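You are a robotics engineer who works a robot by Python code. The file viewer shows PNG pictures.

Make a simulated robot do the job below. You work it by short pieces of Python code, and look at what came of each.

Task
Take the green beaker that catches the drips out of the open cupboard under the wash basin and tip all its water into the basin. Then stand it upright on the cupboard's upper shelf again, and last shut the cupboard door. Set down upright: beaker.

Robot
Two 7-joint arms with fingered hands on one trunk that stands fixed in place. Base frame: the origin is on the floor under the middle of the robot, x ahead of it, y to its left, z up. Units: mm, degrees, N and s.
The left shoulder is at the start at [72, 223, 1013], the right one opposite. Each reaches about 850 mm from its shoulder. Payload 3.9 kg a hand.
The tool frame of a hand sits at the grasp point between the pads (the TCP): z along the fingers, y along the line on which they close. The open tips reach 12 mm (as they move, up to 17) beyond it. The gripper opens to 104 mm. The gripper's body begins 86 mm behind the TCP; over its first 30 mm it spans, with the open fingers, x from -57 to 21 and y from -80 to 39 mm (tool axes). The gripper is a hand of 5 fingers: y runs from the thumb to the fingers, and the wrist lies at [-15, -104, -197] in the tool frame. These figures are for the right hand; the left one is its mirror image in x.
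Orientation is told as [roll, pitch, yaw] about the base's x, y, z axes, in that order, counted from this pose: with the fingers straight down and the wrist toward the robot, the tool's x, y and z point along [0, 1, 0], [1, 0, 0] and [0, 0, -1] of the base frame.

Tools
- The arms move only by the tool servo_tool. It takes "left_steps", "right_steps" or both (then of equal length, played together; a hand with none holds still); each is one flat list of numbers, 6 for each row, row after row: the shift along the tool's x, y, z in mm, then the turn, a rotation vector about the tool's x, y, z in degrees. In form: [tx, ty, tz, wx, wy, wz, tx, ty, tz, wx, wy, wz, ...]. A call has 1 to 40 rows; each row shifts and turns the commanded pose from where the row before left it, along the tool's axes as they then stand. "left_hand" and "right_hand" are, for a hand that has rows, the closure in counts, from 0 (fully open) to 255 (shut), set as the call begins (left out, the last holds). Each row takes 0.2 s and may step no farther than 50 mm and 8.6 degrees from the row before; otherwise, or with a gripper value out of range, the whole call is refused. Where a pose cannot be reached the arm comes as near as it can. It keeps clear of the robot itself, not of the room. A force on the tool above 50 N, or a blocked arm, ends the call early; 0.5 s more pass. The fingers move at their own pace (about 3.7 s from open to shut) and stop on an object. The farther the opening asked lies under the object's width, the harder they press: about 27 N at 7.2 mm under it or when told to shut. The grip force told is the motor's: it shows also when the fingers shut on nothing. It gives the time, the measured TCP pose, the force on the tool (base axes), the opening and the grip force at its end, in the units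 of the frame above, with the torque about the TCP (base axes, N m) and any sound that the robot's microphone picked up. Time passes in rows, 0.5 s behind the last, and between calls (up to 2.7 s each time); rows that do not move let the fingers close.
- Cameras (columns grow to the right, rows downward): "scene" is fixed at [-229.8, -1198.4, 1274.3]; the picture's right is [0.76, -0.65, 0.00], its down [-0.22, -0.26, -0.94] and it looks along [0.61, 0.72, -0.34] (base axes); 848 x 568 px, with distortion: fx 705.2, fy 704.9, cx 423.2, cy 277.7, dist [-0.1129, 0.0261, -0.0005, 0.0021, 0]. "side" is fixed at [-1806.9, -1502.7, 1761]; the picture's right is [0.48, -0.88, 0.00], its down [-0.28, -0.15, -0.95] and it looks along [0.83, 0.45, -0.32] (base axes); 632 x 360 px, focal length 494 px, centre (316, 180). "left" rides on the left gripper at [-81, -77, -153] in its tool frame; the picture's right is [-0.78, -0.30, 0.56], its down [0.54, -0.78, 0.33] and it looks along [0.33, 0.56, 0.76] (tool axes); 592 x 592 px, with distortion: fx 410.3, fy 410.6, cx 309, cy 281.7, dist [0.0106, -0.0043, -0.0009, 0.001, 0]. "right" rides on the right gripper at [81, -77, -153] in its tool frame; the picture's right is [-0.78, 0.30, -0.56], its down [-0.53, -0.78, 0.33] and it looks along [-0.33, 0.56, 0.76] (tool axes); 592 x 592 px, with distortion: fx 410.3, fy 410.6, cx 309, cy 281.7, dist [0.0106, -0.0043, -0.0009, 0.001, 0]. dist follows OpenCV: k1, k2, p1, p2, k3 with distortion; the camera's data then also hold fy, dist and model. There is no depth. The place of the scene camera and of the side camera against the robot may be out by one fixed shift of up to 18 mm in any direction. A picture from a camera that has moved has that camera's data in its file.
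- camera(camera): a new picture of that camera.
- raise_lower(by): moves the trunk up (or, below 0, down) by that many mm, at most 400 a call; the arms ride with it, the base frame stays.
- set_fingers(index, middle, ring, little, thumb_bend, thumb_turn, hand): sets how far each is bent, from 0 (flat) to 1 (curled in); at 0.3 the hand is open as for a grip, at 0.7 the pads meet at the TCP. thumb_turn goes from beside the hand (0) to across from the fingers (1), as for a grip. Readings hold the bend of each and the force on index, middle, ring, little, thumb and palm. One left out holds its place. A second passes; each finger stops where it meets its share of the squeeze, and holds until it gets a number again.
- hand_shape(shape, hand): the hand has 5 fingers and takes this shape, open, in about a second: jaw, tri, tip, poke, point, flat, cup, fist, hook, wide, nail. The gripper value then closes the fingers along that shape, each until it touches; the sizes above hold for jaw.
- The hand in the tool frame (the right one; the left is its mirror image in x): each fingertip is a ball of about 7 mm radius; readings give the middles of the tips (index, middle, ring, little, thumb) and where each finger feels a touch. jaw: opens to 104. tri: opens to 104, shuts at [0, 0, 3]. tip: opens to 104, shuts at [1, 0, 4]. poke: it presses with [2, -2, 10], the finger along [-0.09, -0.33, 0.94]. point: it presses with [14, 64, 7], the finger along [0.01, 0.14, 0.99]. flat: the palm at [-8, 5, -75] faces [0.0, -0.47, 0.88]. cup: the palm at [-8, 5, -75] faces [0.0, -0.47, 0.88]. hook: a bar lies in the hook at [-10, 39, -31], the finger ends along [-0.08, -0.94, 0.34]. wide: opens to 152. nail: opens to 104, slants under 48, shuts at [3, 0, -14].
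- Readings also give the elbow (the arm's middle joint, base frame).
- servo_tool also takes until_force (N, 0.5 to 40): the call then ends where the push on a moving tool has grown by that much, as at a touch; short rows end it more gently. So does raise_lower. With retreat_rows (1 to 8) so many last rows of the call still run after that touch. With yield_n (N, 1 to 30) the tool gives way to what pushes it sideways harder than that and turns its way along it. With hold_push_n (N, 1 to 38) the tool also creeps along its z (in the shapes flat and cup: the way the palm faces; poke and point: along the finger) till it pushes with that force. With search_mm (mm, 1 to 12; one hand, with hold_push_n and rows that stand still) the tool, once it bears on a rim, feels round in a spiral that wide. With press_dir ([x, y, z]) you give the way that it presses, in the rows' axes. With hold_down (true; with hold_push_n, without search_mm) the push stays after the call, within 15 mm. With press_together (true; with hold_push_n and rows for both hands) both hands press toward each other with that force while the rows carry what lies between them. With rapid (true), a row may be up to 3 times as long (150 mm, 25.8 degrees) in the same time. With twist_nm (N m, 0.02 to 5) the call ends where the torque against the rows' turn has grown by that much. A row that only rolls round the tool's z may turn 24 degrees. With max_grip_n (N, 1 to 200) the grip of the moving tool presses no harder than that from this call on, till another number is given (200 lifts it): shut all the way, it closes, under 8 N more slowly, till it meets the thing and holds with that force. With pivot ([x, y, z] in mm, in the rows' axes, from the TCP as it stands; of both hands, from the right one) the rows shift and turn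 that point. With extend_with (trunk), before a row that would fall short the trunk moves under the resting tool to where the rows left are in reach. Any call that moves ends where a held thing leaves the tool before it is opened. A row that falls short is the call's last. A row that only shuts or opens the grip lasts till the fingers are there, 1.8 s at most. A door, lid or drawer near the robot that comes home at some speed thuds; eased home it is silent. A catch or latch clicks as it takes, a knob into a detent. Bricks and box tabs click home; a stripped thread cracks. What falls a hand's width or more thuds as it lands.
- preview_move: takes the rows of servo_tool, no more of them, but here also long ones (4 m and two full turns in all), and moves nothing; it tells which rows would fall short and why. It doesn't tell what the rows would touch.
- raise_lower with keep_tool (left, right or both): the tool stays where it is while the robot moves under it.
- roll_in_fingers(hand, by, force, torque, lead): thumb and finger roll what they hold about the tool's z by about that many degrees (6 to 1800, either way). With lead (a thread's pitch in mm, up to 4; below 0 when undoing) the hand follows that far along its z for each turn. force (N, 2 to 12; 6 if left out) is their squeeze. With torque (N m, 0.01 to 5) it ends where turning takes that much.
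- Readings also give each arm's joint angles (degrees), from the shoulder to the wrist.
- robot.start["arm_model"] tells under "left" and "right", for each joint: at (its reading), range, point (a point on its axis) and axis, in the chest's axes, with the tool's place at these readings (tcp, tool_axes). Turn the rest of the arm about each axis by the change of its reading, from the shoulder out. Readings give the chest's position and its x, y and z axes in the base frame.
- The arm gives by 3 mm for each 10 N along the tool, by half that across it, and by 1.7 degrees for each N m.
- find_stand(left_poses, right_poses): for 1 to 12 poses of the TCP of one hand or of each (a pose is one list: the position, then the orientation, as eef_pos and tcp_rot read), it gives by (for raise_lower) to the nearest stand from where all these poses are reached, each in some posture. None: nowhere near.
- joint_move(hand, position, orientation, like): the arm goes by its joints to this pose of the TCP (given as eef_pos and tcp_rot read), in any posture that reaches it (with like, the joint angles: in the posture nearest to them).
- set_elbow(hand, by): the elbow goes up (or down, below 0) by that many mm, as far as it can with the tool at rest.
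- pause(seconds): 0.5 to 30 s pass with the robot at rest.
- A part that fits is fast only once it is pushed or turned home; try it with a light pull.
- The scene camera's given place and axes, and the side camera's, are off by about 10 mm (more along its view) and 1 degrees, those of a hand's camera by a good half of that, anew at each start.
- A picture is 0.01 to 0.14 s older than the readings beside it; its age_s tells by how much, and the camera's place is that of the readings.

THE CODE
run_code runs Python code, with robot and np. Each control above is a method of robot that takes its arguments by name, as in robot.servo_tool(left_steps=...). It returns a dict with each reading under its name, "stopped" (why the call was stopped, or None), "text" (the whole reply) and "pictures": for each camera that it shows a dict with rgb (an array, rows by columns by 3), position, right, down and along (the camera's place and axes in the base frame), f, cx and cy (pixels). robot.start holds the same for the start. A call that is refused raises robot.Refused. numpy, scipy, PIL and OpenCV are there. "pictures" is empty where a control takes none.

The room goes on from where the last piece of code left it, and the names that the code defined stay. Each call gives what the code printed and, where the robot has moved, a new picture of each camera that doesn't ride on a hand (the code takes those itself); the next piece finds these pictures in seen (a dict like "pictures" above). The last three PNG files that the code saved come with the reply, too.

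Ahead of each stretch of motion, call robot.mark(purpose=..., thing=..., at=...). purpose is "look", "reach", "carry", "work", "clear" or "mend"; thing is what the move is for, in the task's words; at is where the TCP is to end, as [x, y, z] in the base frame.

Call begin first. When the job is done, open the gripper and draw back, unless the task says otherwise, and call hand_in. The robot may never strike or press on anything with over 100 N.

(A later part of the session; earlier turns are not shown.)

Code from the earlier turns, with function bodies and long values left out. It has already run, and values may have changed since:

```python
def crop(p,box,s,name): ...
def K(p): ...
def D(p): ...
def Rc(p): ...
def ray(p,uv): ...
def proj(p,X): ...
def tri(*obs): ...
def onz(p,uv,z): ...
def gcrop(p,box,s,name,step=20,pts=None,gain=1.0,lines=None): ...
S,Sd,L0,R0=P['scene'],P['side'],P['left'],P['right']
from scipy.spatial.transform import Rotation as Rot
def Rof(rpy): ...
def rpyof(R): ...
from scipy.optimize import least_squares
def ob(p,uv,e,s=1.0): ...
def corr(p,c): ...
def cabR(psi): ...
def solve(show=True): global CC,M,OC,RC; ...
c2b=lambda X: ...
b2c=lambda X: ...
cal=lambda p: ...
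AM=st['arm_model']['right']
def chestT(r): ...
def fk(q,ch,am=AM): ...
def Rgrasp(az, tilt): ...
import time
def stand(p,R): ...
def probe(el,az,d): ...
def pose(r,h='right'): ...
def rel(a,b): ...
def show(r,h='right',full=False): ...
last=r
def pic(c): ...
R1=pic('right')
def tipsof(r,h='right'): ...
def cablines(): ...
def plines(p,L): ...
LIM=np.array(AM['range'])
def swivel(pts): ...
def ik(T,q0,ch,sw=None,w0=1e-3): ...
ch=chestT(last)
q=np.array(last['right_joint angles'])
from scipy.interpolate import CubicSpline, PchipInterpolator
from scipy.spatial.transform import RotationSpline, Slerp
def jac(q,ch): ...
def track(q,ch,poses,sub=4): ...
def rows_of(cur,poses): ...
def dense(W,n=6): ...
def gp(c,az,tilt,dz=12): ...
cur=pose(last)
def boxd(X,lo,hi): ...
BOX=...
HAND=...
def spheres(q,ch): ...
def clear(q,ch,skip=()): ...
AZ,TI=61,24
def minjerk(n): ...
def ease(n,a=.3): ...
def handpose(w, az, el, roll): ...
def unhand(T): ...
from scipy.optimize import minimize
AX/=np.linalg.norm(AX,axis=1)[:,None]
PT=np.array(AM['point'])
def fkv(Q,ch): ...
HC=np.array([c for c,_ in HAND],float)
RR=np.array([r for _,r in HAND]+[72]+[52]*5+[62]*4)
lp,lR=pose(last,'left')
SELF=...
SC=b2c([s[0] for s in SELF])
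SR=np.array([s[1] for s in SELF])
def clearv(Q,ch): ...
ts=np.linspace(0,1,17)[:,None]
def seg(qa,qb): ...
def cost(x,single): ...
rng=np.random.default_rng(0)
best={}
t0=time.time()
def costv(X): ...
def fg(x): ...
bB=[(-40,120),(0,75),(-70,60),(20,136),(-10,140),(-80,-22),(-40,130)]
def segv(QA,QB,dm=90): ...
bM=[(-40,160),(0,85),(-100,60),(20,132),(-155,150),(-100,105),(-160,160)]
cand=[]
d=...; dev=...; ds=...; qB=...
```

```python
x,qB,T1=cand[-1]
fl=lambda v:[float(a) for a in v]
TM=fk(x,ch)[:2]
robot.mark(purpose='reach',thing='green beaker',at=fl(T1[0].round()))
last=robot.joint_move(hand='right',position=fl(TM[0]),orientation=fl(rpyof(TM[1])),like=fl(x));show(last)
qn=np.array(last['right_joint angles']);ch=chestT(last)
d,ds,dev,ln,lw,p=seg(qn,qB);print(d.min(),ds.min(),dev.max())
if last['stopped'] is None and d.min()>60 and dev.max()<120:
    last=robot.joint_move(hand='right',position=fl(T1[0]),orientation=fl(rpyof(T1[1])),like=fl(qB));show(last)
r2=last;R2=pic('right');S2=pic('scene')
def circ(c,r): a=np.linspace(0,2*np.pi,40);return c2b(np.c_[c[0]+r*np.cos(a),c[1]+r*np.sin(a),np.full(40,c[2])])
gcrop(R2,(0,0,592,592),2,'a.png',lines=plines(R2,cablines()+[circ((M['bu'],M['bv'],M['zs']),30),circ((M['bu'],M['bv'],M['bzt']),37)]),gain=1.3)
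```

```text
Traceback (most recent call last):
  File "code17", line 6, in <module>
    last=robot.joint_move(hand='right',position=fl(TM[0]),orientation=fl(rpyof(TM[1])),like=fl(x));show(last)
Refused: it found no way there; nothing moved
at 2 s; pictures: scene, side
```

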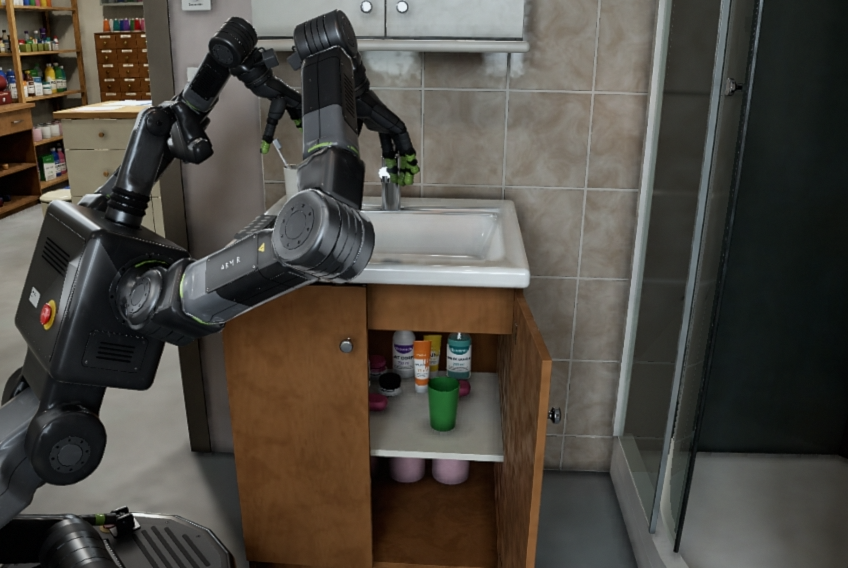

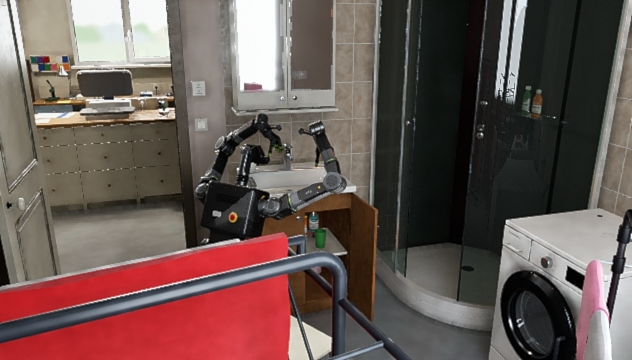

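```python
def camgap(p,R,pts):
    c=p+R@np.array([81,-77,-153.]);w=pts[:,5];a=pts[:,4]-w;a/=np.linalg.norm(a,axis=1)[:,None]
    return np.degrees(np.arccos(np.einsum('nj,nj->n',c-w,a)/np.linalg.norm(c-w,axis=1)))
print(camgap(*fkv(q+(x-q)*ts,ch)).round())
def segv(QA,QB,dm=90):
    n=len(QA);Q=(QA[:,None]+(QB-QA)[:,None]*ts[None]).reshape(-1,7)
    d,ds,p,R,pts=clearv(Q,ch);cg=camgap(p,R,pts).reshape(n,-1);d=d.reshape(n,-1);ds=ds.reshape(n,-1);p=p.reshape(n,-1,3);w=pts[:,5].reshape(n,-1,3)
    v=p[:,-1]-p[:,0];L=np.linalg.norm(v,axis=1)+1e-6;v/=L[:,None]
    pp=p-p[:,:1];s=np.clip(np.einsum('nkj,nj->nk',pp,v),0,L[:,None])
    dev=np.linalg.norm(pp-s[...,None]*v[:,None],axis=2)
    ln=1.5*np.linalg.norm(np.diff(p,axis=1),axis=2).sum(1)+.7*np.linalg.norm(np.diff(w,axis=1),axis=2).sum(1)
    sink=np.maximum(0,np.minimum(p[:,0,2],p[:,-1,2])[:,None]-20-p[...,2])
    return ln+.15*((np.maximum(0,dm-d)**2).sum(1)+(np.maximum(0,115-ds)**2).sum(1)+(np.maximum(0,dev-110)**2).sum(1)+(sink**2).sum(1))+2*(np.maximum(0,88-cg)**2).sum(1)+.7*np.linalg.norm(QB-QA,axis=1)
cand=[]
for c,sw in(([135,-130,620],45),([125,-135,640],48)):
    T1=gp(c,AZ,TI);qB,e=ik(T1,[40,30,-30,90,70,-25,30],ch,sw)
    s=minimize(fg,best['via2'][:7],jac=True,bounds=bM,method='L-BFGS-B',options=dict(maxiter=150));x=s.x
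    print(c,sw,round(s.fun),x.round(),qB.round());cand.append((x,qB,T1))
    for qa,qb in((q,x),(x,qB)):
        d,ds,dev,ln,lw,p=seg(qa,qb);print('   ',d.min().round(),ds.min().round(),dev.max().round(),round(ln),round(lw),camgap(*fkv(qa+(qb-qa)*ts,ch)).min().round(),b2c(p[::4]).round().tolist())
```

```text
[107. 118. 128. 136. 140. 139. 134. 126. 117. 106.  95.  85.  75.  67.
  61.  58.  58.]
[135, -130, 620] 45 1892 [-19.  85.  -4. 123.  61.  62.  22.] [ 13.  36.  14. 111.  70. -38.  43.]
    74.0 109.0 113.0 417 721 88.0 [[36.0, -227.0, 1055.0], [-59.0, -166.0, 932.0], [-81.0, -160.0, 918.0], [-26.0, -150.0, 868.0], [5.0, -159.0, 742.0]]
    81.0 172.0 33.0 208 90 88.0 [[5.0, -159.0, 742.0], [65.0, -140.0, 709.0], [116.0, -135.0, 676.0], [141.0, -131.0, 643.0], [132.0, -119.0, 615.0]]
[125, -135, 640] 48 1748 [-19.  85.   0. 119.  57.  63.  22.] [ 11.  38.  15. 116.  68. -38.  48.]
    79.0 111.0 112.0 407 708 88.0 [[36.0, -227.0, 1055.0], [-51.0, -164.0, 936.0], [-67.0, -156.0, 919.0], [-8.0, -150.0, 867.0], [27.0, -160.0, 746.0]]
    84.0 184.0 36.0 181 63 88.0 [[27.0, -160.0, 746.0], [82.0, -144.0, 718.0], [123.0, -139.0, 688.0], [138.0, -135.0, 658.0], [122.0, -124.0, 635.0]]
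at 2 s; pictures: none, as the robot has not moved
```

```python
x,qB,T1=cand[-1]
TM=fk(x,ch)[:2]
robot.mark(purpose='reach',thing='green beaker',at=fl(T1[0].round()))
last=robot.joint_move(hand='right',position=fl(TM[0]),orientation=fl(rpyof(TM[1])),like=fl(x));show(last)
qn=np.array(last['right_joint angles']);ch=chestT(last)
d,ds,dev,ln,lw,p=seg(qn,qB);print(d.min(),ds.min(),dev.max())
if last['stopped'] is None and d.min()>60 and dev.max()<120:
    last=robot.joint_move(hand='right',position=fl(T1[0]),orientation=fl(rpyof(T1[1])),like=fl(qB));show(last)
r2=last;R2=pic('right');S2=pic('scene')
def circ(c,r): a=np.linspace(0,2*np.pi,40);return c2b(np.c_[c[0]+r*np.cos(a),c[1]+r*np.sin(a),np.full(40,c[2])])
gcrop(R2,(0,0,592,592),2,'a.png',lines=plines(R2,cablines()+[circ((M['bu'],M['bv'],M['zs']),30),circ((M['bu'],M['bv'],M['bzt']),37)]),gain=1.3)
```

```text
Traceback (most recent call last):
  File "code19", line 5, in <module>
    last=robot.joint_move(hand='right',position=fl(TM[0]),orientation=fl(rpyof(TM[1])),like=fl(x));show(last)
Refused: it found no way there; nothing moved
at 2 s; pictures: scene, side
```

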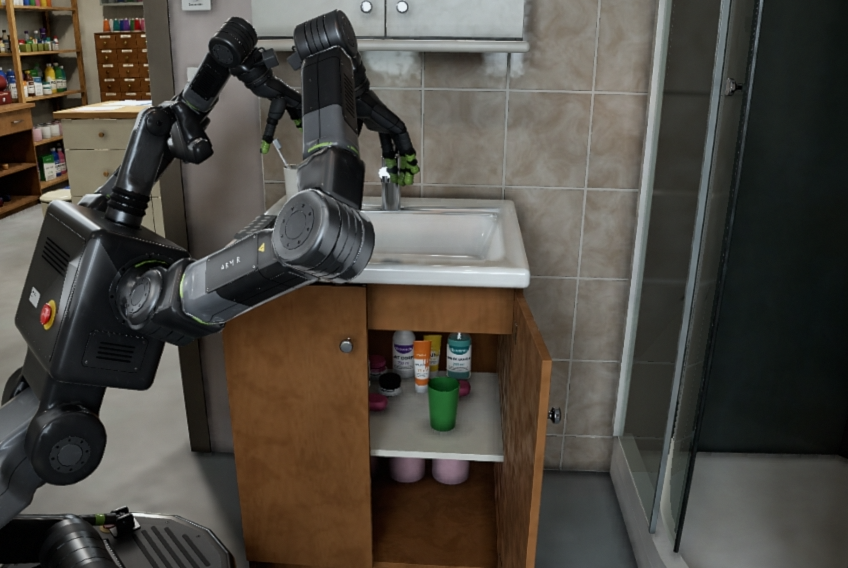

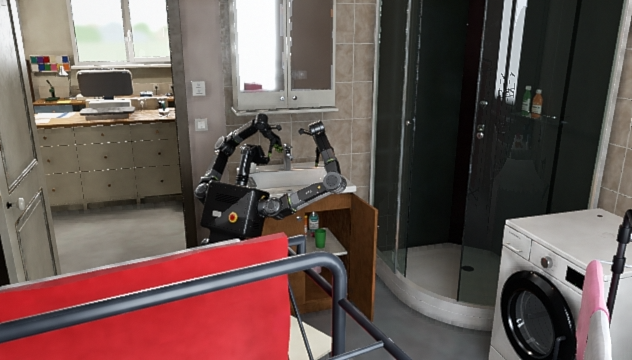

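```python
def tail(T1):
    W=[T1,gp([180,60,470],AZ,TI),gp([151,167,453],AZ,TI),gp([170,40,490],AZ,TI),gp([165,-110,620],AZ,TI),gp([150,-100,950],AZ,TI),gp([130,130,950],AZ,TI)]
    c=c2b([130,130,950]);Wl=W[-1]
    for a in (60,125):
        Q=Rot.from_rotvec(-a*np.array([np.cos(np.radians(25)),np.sin(np.radians(25)),0]),degrees=True).as_matrix()
        W.append((c+Q@(Wl[0]-c),Q@Wl[1]))
    return W[1:]
def report(tr,step=2):
    for i in list(range(step-1,len(tr)-1,step))+[len(tr)-1]:
        f=fk(tr[i][0],ch);print(i,tr[i][0].round(),round(tr[i][1],1),'sw',round(swivel(f[2])),'elb',b2c(f[2][3]).round(),'tcp',b2c(f[0]).round(),clear(tr[i][0],ch)[0],'self',clearv(tr[i][0],ch)[1].round())
Qp=np.vstack([np.linspace(q,x,21)[1:],np.linspace(x,qB,9)[1:]])
ps=[fk(a,ch)[:2] for a in Qp]
report(track(q,ch,dense([cur]+ps,3)),6)
print(robot.preview_move(right_steps=rows_of(cur,ps+tail(T1)))['text'].split('\n')[0])
```

```text
5 [ 157.   63.  -83.   99.  -59.  107. -125.] 0.0 sw 70 elb [  39. -487.  999.] tcp [   3. -186.  990.] (151, 'rimF', 0) self [116.]
11 [ 148.   67.  -88.  101.  -43.  100. -112.] 0.0 sw 76 elb [  48. -492.  968.] tcp [ -35. -168.  948.] (104, 'rimF', 0) self [157.]
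17 [ 140.   70.  -93.  103.  -28.   94. -100.] 0.0 sw 82 elb [  50. -502.  941.] tcp [ -63. -161.  929.] (91, 'rimF', 4) self [148.]
23 [133.  74. -98. 105. -13.  90. -88.] 0.0 sw 88 elb [  47. -516.  919.] tcp [ -74. -159.  923.] (99, 'rimF', 4) self [153.]
29 [ 128.   77. -104.  108.    2.   88.  -73.] 0.0 sw 93 elb [  40. -531.  902.] tcp [ -67. -156.  919.] (79, 'rimF', 14) self [135.]
35 [ 123.   80. -110.  110.   16.   86.  -57.] 0.0 sw 98 elb [  32. -547.  890.] tcp [ -46. -153.  907.] (113, 'rimF', 14) self [146.]
41 [ 118.   83. -115.  112.   28.   84.  -39.] 0.0 sw 104 elb [  22. -562.  881.] tcp [ -21. -151.  883.] (92, 'rimF', 3) self [169.]
47 [ 114.   86. -120.  114.   40.   80.  -20.] 0.0 sw 109 elb [  12. -575.  876.] tcp [   3. -150.  847.] (93, 'rimF', 3) self [191.]
53 [ 110.   88. -125.  117.   51.   74.   -0.] 0.0 sw 115 elb [   2. -586.  873.] tcp [  20. -153.  801.] (110, 'rimF', 0) self [217.]
59 [ 106.   90. -129.  119.   61.   67.   19.] 0.0 sw 121 elb [  -5. -594.  871.] tcp [  27. -160.  746.] (105, 'rimF', 0) self [196.]
65 [ 108.   89. -127.  118.   76.   54.   19.] 0.0 sw 118 elb [  -2. -591.  872.] tcp [  82. -144.  718.] (87, 'rimF', 0) self [213.]
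71 [ 109.   89. -126.  117.   93.   43.   21.] 0.0 sw 116 elb [   1. -588.  872.] tcp [ 123. -139.  688.] (101, 'door', 5) self [239.]
77 [ 110.   88. -125.  116.  108.   31.   26.] 0.0 sw 115 elb [   5. -583.  872.] tcp [ 138. -135.  658.] (84, 'door', 5) self [271.]
83 [ 111.   86. -124.  116.  116.   19.   36.] 0.3 sw 114 elb [  11. -575.  872.] tcp [ 122. -125.  635.] (102, 'door', 5) self [279.]
right hand would fall short: row 33, 34, 35, 36 (row 33: joint 3, 5 at its end (1 is at the shoulder); short by 220.0 mm and 0.0 degrees; another posture of the arm reaches the last pose; with extend_with the robot looks for a place from which the rows are in reach)
at 2 s; pictures: scene, side
```

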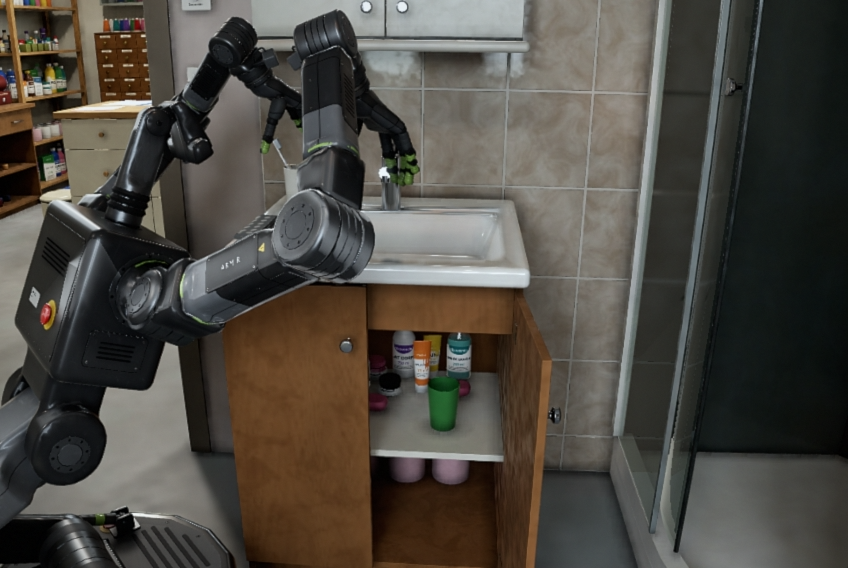

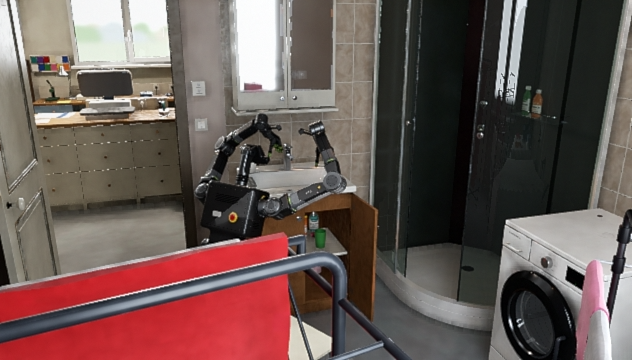

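```python
robot.mark(purpose='reach',thing='green beaker',at=fl(T1[0].round()))
for fr in (.9,.8,.7,.6,.5,.4):
    xm=q+(x-q)*fr;TM=fk(xm,ch)[:2]
    try:
        last=robot.joint_move(hand='right',position=fl(TM[0]),orientation=fl(rpyof(TM[1])),like=fl(xm));print(fr,xm.round());show(last);break
    except robot.Refused as e: print(fr,e)
```

```text
0.9 it found no way there; nothing moved
0.8 it found no way there; nothing moved
0.7 it found no way there; nothing moved
0.6 it found no way there; nothing moved
0.5 [ 75.  73. -42. 108.  -8.  89. -59.]
t 8.7 stopped None
  eef_pos [406.4, -197.9, 917.9]
  tcp_rot [-150.6, 49.5, 141.3]
  force [-0.3, 0.8, 0.0]
  torque [-0.01, 0.01, -0.05]
  gripper_width 103.8
  grip_force 0.0
  finger forces [0.1, 0.0, 0.0, 0.0, 0.0, 0.0]
  joint angles [-4.2, 125.5, 7.9, 108.3, 21.9, 94.2, -102.9]
  elbow [237.1, -488.1, 1045.3]
  cab tcp [ -66.6 -157.1  917.9] cab elbow [  18.3 -482.1 1045.3]
  chest [92.6, -1.5, 901.8] [[0.9083, 0.0006, -0.4183], [0.0, 1.0, 0.0015], [0.4183, -0.0013, 0.9083]] [-42.0, 349.0]
at 9 s; pictures: scene, side
```

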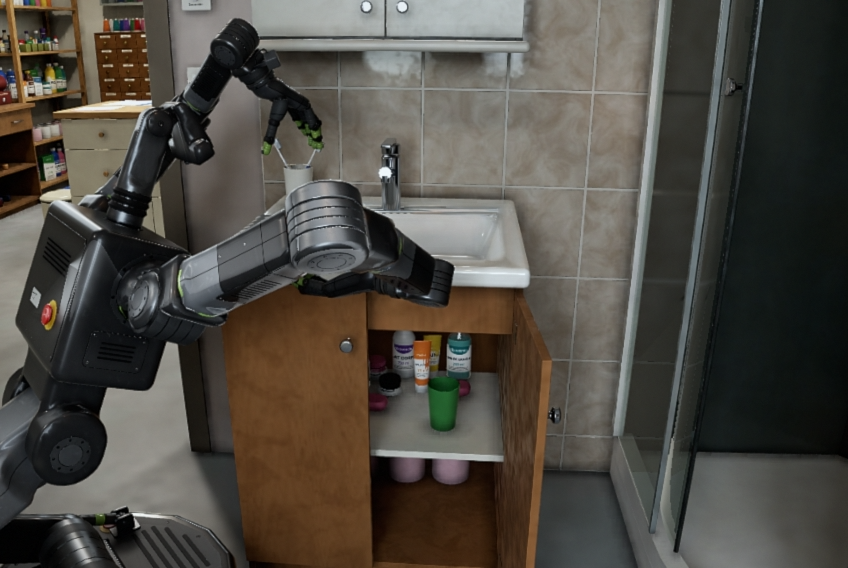

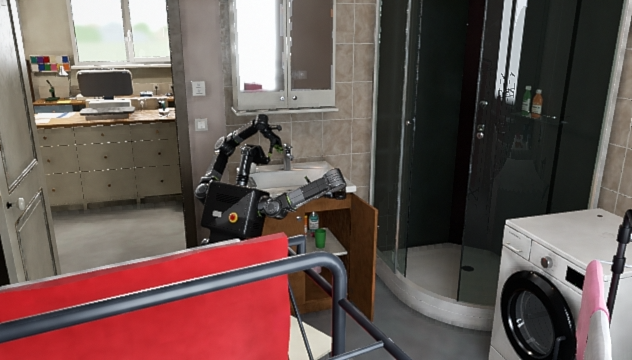

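```python
q=np.array(last['right_joint angles']);ch=chestT(last);cur=pose(last)
print(fk(q,ch)[0],cur[0],swivel(fk(q,ch)[2]),unhand(cur).round())
for c,sw in(([125,-135,640],48),([140,-130,580],40)):
    T1=gp(c,AZ,TI);qB,e=ik(T1,[40,30,-30,90,70,-25,30],ch,sw)
    d,ds,dev,ln,lw,p=seg(q,qB);print(qB.round(),d.round(),ds.min().round(),dev.max().round(),round(ln),round(lw),camgap(*fkv(q+(qB-q)*ts,ch)).min().round(),b2c(p[::2]).round().tolist())
    ps=[fk(a,ch)[:2] for a in np.linspace(q,qB,25)[1:]]
    report(track(q,ch,dense([cur]+ps,3)),9)
    print(robot.preview_move(right_steps=rows_of(cur,ps+tail(T1)))['text'].split('\n')[0])
```

```text
[ 404.90641743 -195.96856944  921.51861877] [ 406.4 -197.9  917.9] 129.39803898311428 [ 137. -246.  890.  118.    0.  109.]
[ 11.  38.  16. 115.  68. -38.  48.] [ 81.  90.  71.  59.  52.  49.  47.  45.  45.  50.  59.  52.  39.  39.
  52.  73. 102.] 132.0 169.0 552 253 118.0 [[-69.0, -157.0, 922.0], [-12.0, -117.0, 919.0], [61.0, -99.0, 911.0], [134.0, -105.0, 886.0], [188.0, -123.0, 840.0], [212.0, -141.0, 781.0], [206.0, -148.0, 719.0], [173.0, -142.0, 668.0], [122.0, -124.0, 635.0]]
8 [ -1. 124.   0. 109.  35.  83. -93.] 0.3 sw 131 elb [  14. -496. 1042.] tcp [ -12. -117.  919.] (71, 'rimF', 0) self [186.]
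17 [  1. 122.  -6. 110.  52.  74. -81.] 0.3 sw 133 elb [  12. -509. 1035.] tcp [ 61. -99. 911.] (52, 'rimF', 0) self [222.]
26 [  2. 119. -10. 111.  69.  68. -66.] 0.3 sw 133 elb [  12. -519. 1023.] tcp [ 134. -105.  886.] (47, 'rimF', 0) self [271.]
35 [  1. 116. -13. 112.  85.  62. -49.] 0.2 sw 133 elb [  15. -529. 1008.] tcp [ 188. -123.  840.] (45, 'rimF', 0) self [288.]
44 [ -1. 113. -13. 113.  98.  56. -30.] 0.2 sw 133 elb [  18. -537.  988.] tcp [ 212. -141.  781.] (59, 'rimF', 0) self [290.]
53 [ -6. 108. -11. 114. 108.  47.  -8.] 0.2 sw 130 elb [  21. -545.  962.] tcp [ 205. -148.  719.] (39, 'door', 2) self [278.]
62 [-15. 103.  -2. 115. 114.  36.  15.] 0.3 sw 126 elb [  23. -554.  930.] tcp [ 173. -142.  668.] (52, 'door', 2) self [280.]
71 [-31. 103.  11. 115. 112.  29.  48.] 0.0 sw 126 elb [  31. -545.  913.] tcp [ 122. -124.  635.] (102, 'door', 5) self [279.]
every row is in reach
[ 14.  30.  15. 105.  74. -39.  31.] [81. 90. 72. 64. 61. 61. 62. 62. 20. 13. 20. -1. -7.  0. 20. 50. 87.] 132.0 223.0 697 329 118.0 [[-69.0, -157.0, 922.0], [1.0, -118.0, 925.0], [90.0, -109.0, 921.0], [177.0, -126.0, 892.0], [241.0, -155.0, 835.0], [267.0, -178.0, 756.0], [254.0, -180.0, 674.0], [206.0, -158.0, 609.0], [137.0, -119.0, 575.0]]
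8 [ -0. 122.   0. 108.  36.  83. -94.] 0.0 sw 130 elb [  14. -503. 1036.] tcp [   1. -118.  925.] (72, 'rimF', 0) self [196.]
17 [  2. 118.  -6. 107.  52.  73. -84.] 0.0 sw 129 elb [  12. -522. 1021.] tcp [  90. -109.  921.] (61, 'rimF', 0) self [240.]
26 [  3. 114. -10. 107.  70.  66. -71.] 0.0 sw 129 elb [  13. -537. 1001.] tcp [ 177. -126.  892.] (62, 'rimF', 0) self [289.]
35 [  1. 110. -12. 107.  86.  60. -55.] 0.3 sw 128 elb [  15. -549.  976.] tcp [ 241. -155.  834.] (20, 'door', 3) self [291.]
44 [ -4. 104.  -9. 106. 100.  52. -37.] 0.2 sw 126 elb [  17. -558.  945.] tcp [ 267. -178.  756.] (20, 'door', 3) self [292.]
53 [-21. 101.   3. 106. 110.  45. -14.] 0.3 sw 126 elb [  23. -556.  918.] tcp [ 253. -180.  674.] (-7, 'door', 2) self [292.]
62 [-39. 107.  13. 105. 114.  43.  19.] 0.0 sw 134 elb [  43. -525.  912.] tcp [ 206. -158.  609.] (20, 'door', 2) self [290.]
71 [-53. 113.  21. 105. 107.  41.  58.] 0.0 sw 139 elb [  60. -489.  897.] tcp [ 137. -119.  575.] (87, 'door', 5) self [286.]
right hand would fall short: row 29, 30, 31, 32 (row 29: joint 3, 5 at its end (1 is at the shoulder); short by 221.0 mm and 0.0 degrees; another posture of the arm reaches the last pose; with extend_with the robot looks for a place from which the rows are in reach)
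at 9 s; pictures: scene, side
```

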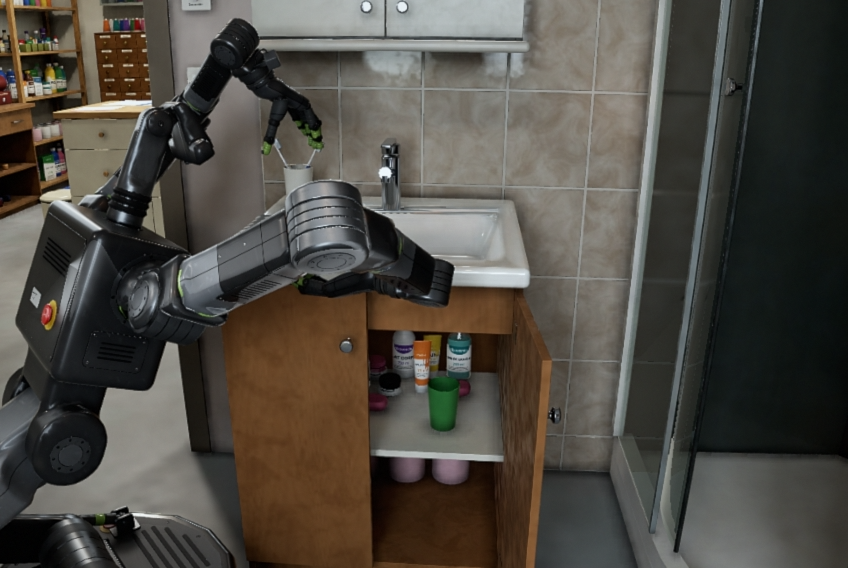

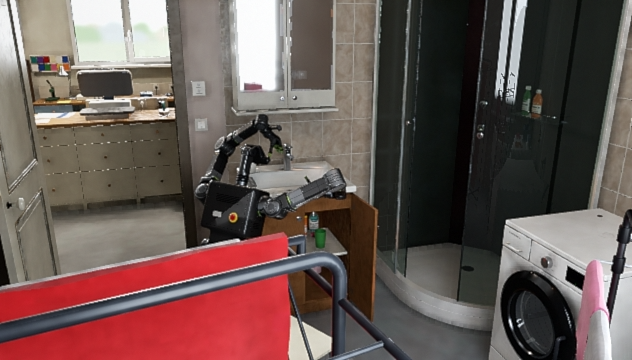

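```python
def fkj(Q,ch):
    Q=np.atleast_2d(Q);n=len(Q);R=np.tile(np.eye(3),(n,1,1));t=np.zeros((n,3));pts=[];axs=[]
    for i in range(7):
        pts.append(R@PT[i]+t);axs.append(R@AX[i])
        Ri=Rot.from_rotvec(np.outer(np.radians(Q[:,i]-AM['at'][i]),AX[i])).as_matrix()
        t=t+np.einsum('nij,nj->ni',R,PT[i]-Ri@PT[i]);R=R@Ri
    c,C=ch
    p=c+(R@np.array(AM['tcp'])+t)@C.T;pts=c+np.stack(pts,1)@C.T;axs=np.stack(axs,1)@C.T
    J=np.concatenate([np.cross(axs,p[:,None]-pts)/300,axs],2).transpose(0,2,1)
    return p,C@R@np.array(AM['tool_axes']).T,pts,J
def nullv(J):
    n=np.stack([(-1)**i*np.linalg.det(np.delete(J,i,2)) for i in range(7)],1);m=np.linalg.norm(n,axis=1)
    return n/m[:,None],m
from scipy.interpolate import BSpline
def basis(nc,N):
    k=3;t=np.r_[[0]*k,np.linspace(0,1,nc-k+1),[1]*k];return BSpline.design_matrix(np.linspace(0,1,N),t,k).toarray()
def plan(q0,T,qg,nc=8,N=33,dm=70,wn=60,x0=None,q6max=-20,swmax=50):
    Bm=basis(nc,N)
    def res(z):
        Q=Bm@np.vstack([q0,z.reshape(-1,7)])
        d,ds,p,R,pts=clearv(Q,ch);n,m=nullv(fkj((Q[1:]+Q[:-1])/2,ch)[3]);dQ=np.diff(Q,axis=0)
        dR=Rot.from_matrix(R[:-1].transpose(0,2,1)@R[1:]).as_rotvec(degrees=True)
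        dmv=np.minimum(dm,d[-1]+8*np.arange(N)[::-1])
        return np.r_[wn*(n*dQ).sum(1),np.diff(p,axis=0).ravel(),.7*np.diff(pts[:,5],axis=0).ravel(),2*dR.ravel(),1*dQ.ravel(),3*np.maximum(0,dmv-d),2*np.maximum(0,100-ds),
          5*np.maximum(0,LIM[:,0]+15-Q).ravel(),5*np.maximum(0,Q-LIM[:,1]+15).ravel(),3*np.maximum(0,80-camgap(p,R,pts)),
          10*(p[-1]-T[0]),30*Rot.from_matrix(R[-1].T@T[1]).as_rotvec(degrees=True),10*max(0,Q[-1,5]-q6max),5*max(0,swivel(pts[-1])-swmax)]
    if x0 is None: x0=np.linspace(q0,qg,nc)[1:].ravel()
    s=least_squares(res,x0,max_nfev=60)
    return Bm@np.vstack([q0,s.x.reshape(-1,7)]),s
t0=time.time();plans=[]
for c in([150,-110,560],[170,-30,505]):
    T1=gp(c,AZ,TI);qB,e=ik(T1,[40,30,-30,90,70,-25,30],ch,45)
    Q,s=plan(q,T1,qB,wn=10);Q,s=plan(q,T1,qB,x0=s.x)
    print(c,s.cost,time.time()-t0,Q[-1].round());plans.append((Q,T1))
    ps=[fk(a,ch)[:2] for a in Q]
    report(track(q,ch,dense(ps,3)),9)
    print([unhand(T).round().tolist() for T in ps[::4]])
    print(robot.preview_move(right_steps=rows_of(cur,ps[2::2]+tail(T1)))['text'].split('\n')[0])
```

```text
[150, -110, 560] 10710.560844214324 7.12468147277832 [ 17.  38.   3.  99.  78. -27.  33.]
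8 [  9. 118. -12. 118.  28.  79. -99.] 0.2 sw 128 elb [   0. -536. 1026.] tcp [ -49. -156.  890.] (102, 'rimF', 0) self [138.]
17 [ 10. 113. -23. 123.  38.  73. -98.] 0.1 sw 131 elb [   2. -554.  998.] tcp [ -22. -155.  856.] (93, 'rimF', 0) self [153.]
26 [  2. 104. -20. 123.  46.  69. -92.] 0.1 sw 127 elb [  11. -567.  945.] tcp [   5. -147.  817.] (79, 'rimF', 0) self [174.]
35 [ -6.  94. -12. 121.  49.  63. -76.] 0.2 sw 120 elb [   3. -585.  892.] tcp [  32. -141.  776.] (73, 'rimF', 0) self [203.]
44 [ -7.  89.  -9. 120.  51.  53. -52.] 0.3 sw 115 elb [  -6. -595.  869.] tcp [  51. -134.  731.] (74, 'rimF', 1) self [232.]
53 [ -2.  86. -11. 119.  53.  39. -28.] 0.2 sw 110 elb [ -12. -599.  854.] tcp [  70. -126.  688.] (72, 'knob', 0) self [244.]
62 [  5.  79. -13. 118.  62.  21. -18.] 0.0 sw 100 elb [ -23. -602.  818.] tcp [ 102. -122.  650.] (70, 'apron', 0) self [241.]
71 [ 10.  67. -11. 115.  74.   4. -17.] 0.0 sw 85 elb [ -44. -594.  755.] tcp [ 117. -113.  615.] (72, 'apron', 0) self [248.]
80 [ 13.  53.  -5. 110.  78.  -9.  -7.] 0.2 sw 68 elb [ -78. -570.  687.] tcp [ 124. -100.  592.] (83, 'apron', 0) self [227.]
89 [ 15.  41.   1. 104.  75. -19.  17.] 0.1 sw 55 elb [-111. -540.  639.] tcp [ 143. -101.  568.] (77, 'door', 5) self [192.]
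95 [ 17.  38.   3.  99.  78. -27.  33.] 0.1 sw 51 elb [-113. -526.  629.] tcp [147. -99. 555.] (77, 'door', 5) self [184.]
[[135.0, -245.0, 895.0, 118.0, 1.0, 109.0], [94.0, -327.0, 830.0, 92.0, -8.0, 125.0], [60.0, -350.0, 754.0, 73.0, -19.0, 148.0], [43.0, -352.0, 702.0, 58.0, -23.0, 178.0], [46.0, -353.0, 693.0, 48.0, -14.0, -146.0], [56.0, -342.0, 696.0, 36.0, -2.0, -115.0], [61.0, -319.0, 681.0, 26.0, 8.0, -92.0], [73.0, -306.0, 651.0, 21.0, 11.0, -59.0], [97.0, -307.0, 622.0, 21.0, 19.0, -15.0]]
every row is in reach
[170, -30, 505] 14003.545836780582 17.859938621520996 [ 33.  33. -13.  81.  82. -20.  24.]
8 [  -7.  114.    4.  113.   25.   81. -114.] 0.2 sw 125 elb [  26. -520.  993.] tcp [ -47. -149.  881.] (86, 'rimF', 0) self [151.]
17 [ -16.  104.    5.  116.   34.   74. -124.] 0.3 sw 121 elb [  25. -550.  934.] tcp [ -16. -150.  852.] (72, 'rimF', 0) self [175.]
26 [ -19.   95.    3.  120.   46.   68. -127.] 0.2 sw 118 elb [   8. -579.  893.] tcp [  25. -157.  827.] (70, 'rimF', 0) self [202.]
35 [ -21.   92.    1.  122.   58.   63. -119.] 0.2 sw 119 elb [   0. -588.  880.] tcp [  57. -157.  792.] (71, 'rimF', 0) self [214.]
44 [-29. 100.   3. 122.  69.  66. -96.] 0.2 sw 129 elb [  22. -559.  904.] tcp [  72. -143.  741.] (76, 'rimF', 1) self [234.]
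53 [-33. 107.   3. 118.  78.  64. -65.] 0.2 sw 137 elb [  41. -526.  922.] tcp [  86. -129.  685.] (77, 'knob', 0) self [268.]
62 [-40. 113.   8. 115.  93.  58. -44.] 0.2 sw 140 elb [  55. -494.  926.] tcp [ 115. -117.  633.] (69, 'apron', 0) self [262.]
71 [-47. 120.  15. 110. 106.  53. -26.] 0.2 sw 142 elb [  69. -454.  920.] tcp [125. -94. 588.] (75, 'apron', 4) self [266.]
80 [-58. 126.  24. 102. 112.  51.  -1.] 0.1 sw 142 elb [  78. -417.  893.] tcp [128. -60. 556.] (73, 'apron', 4) self [275.]
89 [-66. 136.  23.  90. 121.  56.  38.] 0.1 sw 151 elb [  81. -358.  865.] tcp [149. -36. 519.] (69, 'door', 5) self [261.]
95 [-66. 147.  12.  82. 125.  57.  74.] 4.7 sw 165 elb [  73. -300.  864.] tcp [166. -21. 504.] (55, 'side', 1) self [246.]
[[135.0, -245.0, 895.0, 118.0, 1.0, 109.0], [112.0, -297.0, 797.0, 96.0, -11.0, 103.0], [66.0, -336.0, 718.0, 71.0, -25.0, 115.0], [29.0, -354.0, 690.0, 48.0, -26.0, 147.0], [31.0, -353.0, 679.0, 42.0, -17.0, -169.0], [53.0, -338.0, 673.0, 34.0, -4.0, -129.0], [69.0, -298.0, 660.0, 27.0, 9.0, -100.0], [84.0, -257.0, 616.0, 24.0, 12.0, -63.0], [117.0, -227.0, 567.0, 21.0, 19.0, -15.0]]
right hand would fall short: row 17, 18, 19, 22, 23, 24 (row 17: joint 1, 2 at its end (1 is at the shoulder); short by 95.0 mm and 0.0 degrees; another posture of the arm reaches the last pose; with extend_with the robot looks for a place from which the rows are in reach)
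at 9 s; pictures: scene, side
```

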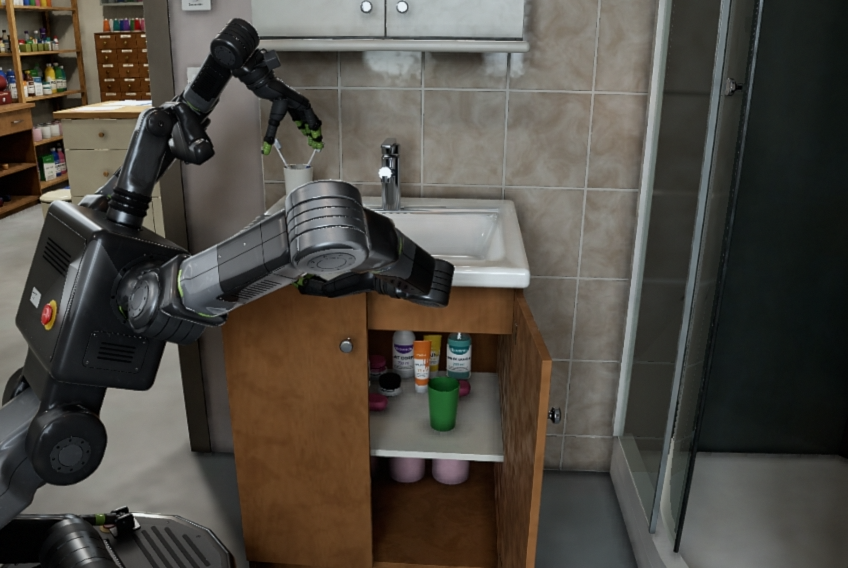

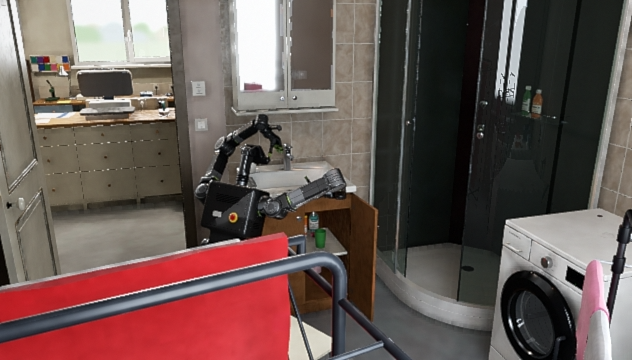

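```python
def retime(ps,n,a=.15,kr=4.0):
    Pp=np.array([T[0] for T in ps]);Rr=Rot.from_matrix([T[1] for T in ps])
    dl=np.hypot(np.linalg.norm(np.diff(Pp,axis=0),axis=1),kr*np.degrees((Rr[:-1].inv()*Rr[1:]).magnitude()))+1e-6
    s=np.r_[0,np.cumsum(dl)];s/=s[-1];u=np.clip(ease(n,a),0,1)
    return list(zip(PchipInterpolator(s,Pp)(u),Slerp(s,Rr)(u).as_matrix()))
def rowmax(cur,ps):
    rw=np.array(rows_of(cur,ps)).reshape(-1,6);return np.linalg.norm(rw[:,:3],axis=1).max().round(1),np.linalg.norm(rw[:,3:],axis=1).max().round(2)
Q,T1=plans[0]
base=[fk(a,ch)[:2] for a in Q];u=np.linspace(0,1,len(base))
def variant(dp=(0,0,0),daz=0,del_=0):
    o=[];e0=cur[0]-base[0][0];r0=Rot.from_matrix(cur[1]@base[0][1].T).as_rotvec()
    for T,t in zip(base,u):
        w=min(1,t/.25,(1-t)/.15);w=w*w*(3-2*w);h=unhand(T);h[:3]+=w*np.array(dp);h[3]+=w*daz;h[4]+=w*del_
        p,R=handpose(h[:3],*h[3:]);k=max(0,1-t/.3)
        o.append((p+k*e0,Rot.from_rotvec(k*r0).as_matrix()@R))
    return retime(o,35,.08,10)
tl=tail(T1);tl=[tl[1],tl[3],tl[4],tl[5],tl[7]]
for kw in [{},dict(dp=(10,-10,0)),dict(dp=(-10,10,0)),dict(dp=(0,0,-15)),dict(dp=(0,0,15)),dict(daz=3),dict(daz=-3),dict(daz=6),dict(daz=-6),dict(del_=5),dict(del_=-5)]:
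    ps=variant(**kw);tr=track(q,ch,dense([cur]+ps,2))
    print(kw,rowmax(cur,ps),tr[-1][0].round(),round(max(t[1] for t in tr),1),robot.preview_move(right_steps=rows_of(cur,ps+tl))['text'].split('\n')[0][:140])
```

```text
{} (np.float64(18.3), np.float64(8.25)) [ 17.  38.   3.  99.  78. -27.  33.] 0.3 every row is in reach
{'dp': (10, -10, 0)} (np.float64(18.4), np.float64(8.26)) [-62. 117.  29.  99. 108.  41.  58.] 0.3 every row is in reach
{'dp': (-10, 10, 0)} (np.float64(18.3), np.float64(8.24)) [-62. 117.  29.  99. 108.  41.  58.] 0.3 every row is in reach
{'dp': (0, 0, -15)} (np.float64(19.3), np.float64(8.27)) [ 17.  41.   0.  99.  79. -24.  34.] 0.3 every row is in reach
{'dp': (0, 0, 15)} (np.float64(18.3), np.float64(8.24)) [-62. 117.  28.  99. 108.  41.  58.] 0.3 every row is in reach
{'daz': 3} (np.float64(18.3), np.float64(8.21)) [-61. 117.  27.  99. 108.  42.  59.] 0.3 every row is in reach
{'daz': -3} (np.float64(18.4), np.float64(8.29)) [ 26.  63. -28.  99. 147.   1. -14.] 0.3 every row is in reach
{'daz': 6} (np.float64(18.3), np.float64(8.19)) [-59. 119.  24.  99. 109.  44.  60.] 0.3 every row is in reach
{'daz': -6} (np.float64(19.1), np.float64(8.34)) [ 26.  63. -28.  99. 151.   1. -18.] 0.3 every row is in reach
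{'del_': 5} (np.float64(19.7), np.float64(8.37)) [-63. 116.  31.  99. 108.  40.  58.] 0.3 every row is in reach
{'del_': -5} (np.float64(18.8), np.float64(8.17)) [ 27.  64. -30.  99. 123.   1.  11.] 0.3 every row is in reach
at 9 s; pictures: scene, side
```

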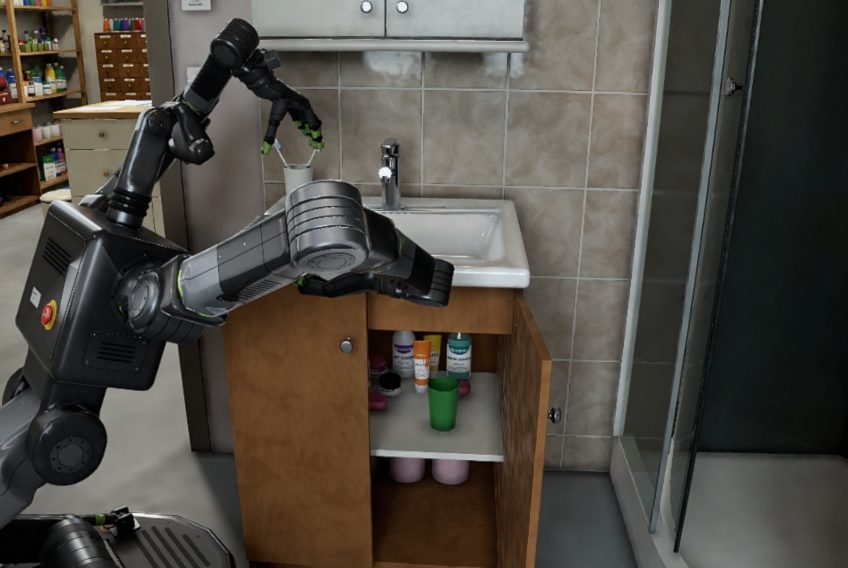

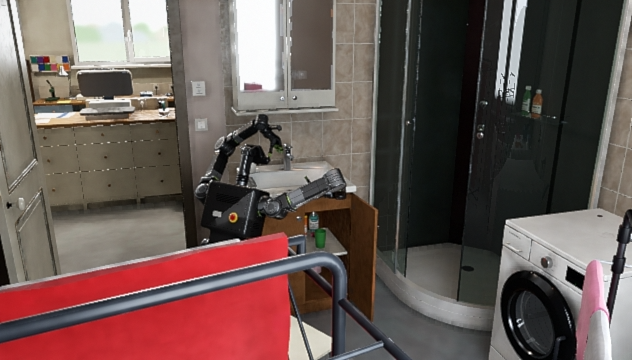

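```python
ps=variant(dp=(0,0,-10),daz=-.5)
tr=track(q,ch,dense([cur]+ps,2));print(tr[-1][0].round(),min(clear(t[0],ch)[0] for t in tr))
pv=robot.preview_move(right_steps=rows_of(cur,ps+tl))['text'].split('\n')[0];print(pv)
assert pv.startswith('every')
robot.mark(purpose='reach',thing='green beaker',at=fl(T1[0].round()))
last=robot.servo_tool(right_steps=rows_of(cur,ps));show(last);print(T1[0],rpyof(T1[1]))
r2=last;R2=pic('right');S2=pic('scene')
def circ(c,r): a=np.linspace(0,2*np.pi,40);return c2b(np.c_[c[0]+r*np.cos(a),c[1]+r*np.sin(a),np.full(40,c[2])])
gcrop(R2,(0,0,592,592),2,'a.png',lines=plines(R2,cablines()+[circ((M['bu'],M['bv'],M['zs']),30),circ((M['bu'],M['bv'],M['bzt']),37)]),gain=1.3)
```

```text
[ 17.  39.   2.  99.  78. -27.  33.] (67, 'knob', 0)
every row is in reach
t 16.2 stopped None
  eef_pos [599.2, -307.7, 558.0]
  tcp_rot [66.0, 0.1, -29.0]
  force [0.0, 0.1, -0.2]
  torque [0.01, 0.01, -0.02]
  gripper_width 103.8
  grip_force 0.1
  finger forces [0.1, 0.1, 0.0, 0.0, 0.0, 0.0]
  joint angles [17.1, 37.6, 3.7, 100.3, 76.1, -28.0, 34.0]
  elbow [112.6, -424.0, 624.1]
  cab tcp [147.5 -98.8 558. ] cab elbow [-115.1 -524.6  624.1]
  + right joints allow a turn about the tool's z of [170.0, 0.0]
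  chest [92.2, -1.5, 902.0] [[0.9085, 0.0006, -0.4178], [0.0, 1.0, 0.0014], [0.4178, -0.0013, 0.9085]] [-42.0, 349.0]
[ 598.34778314 -307.79761415  555.11916028] [ 66.   0. -29.]
at 16 s; pictures: scene, side, a.png
```

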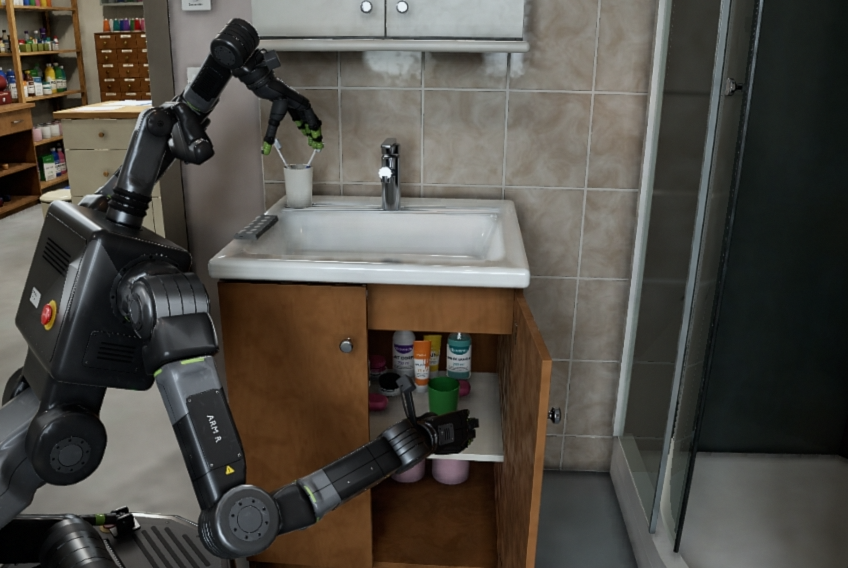

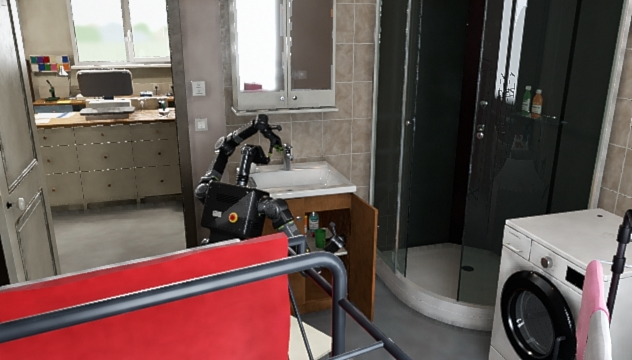

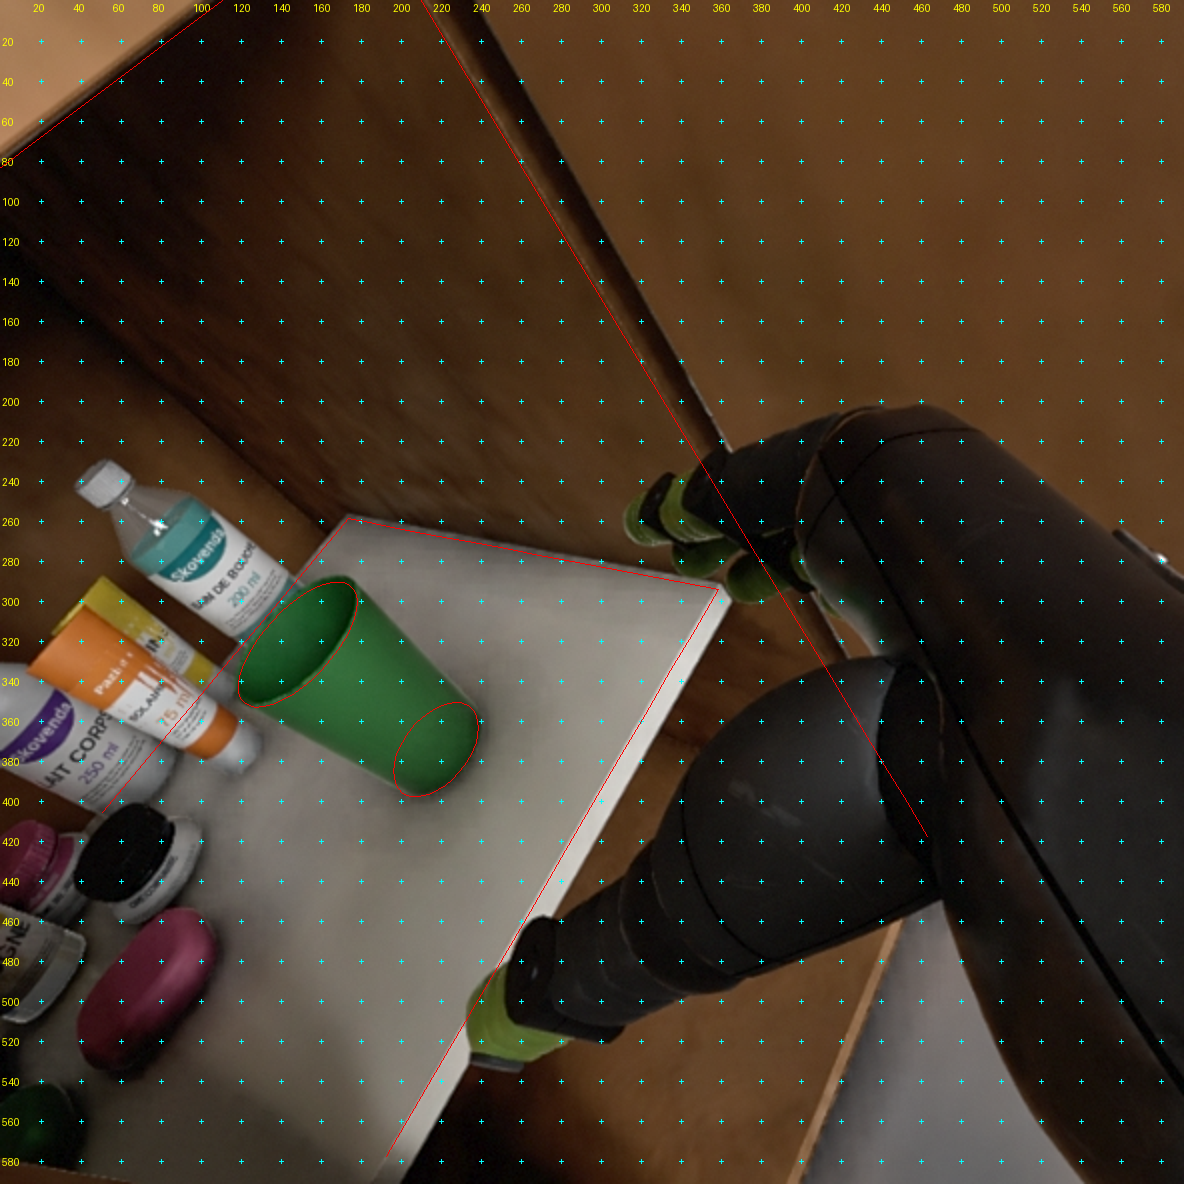

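```python
gcrop(R2,(100,270,260,420),7,'a.png',step=10,gain=1.6)
gcrop(S,(410,365,480,440),14,'b.png',step=5,gain=1.4)
gcrop(R2,(0,400,160,592),5,'c.png',gain=2)
```

```text
at 16 s; pictures: a.png, b.png, c.png
```

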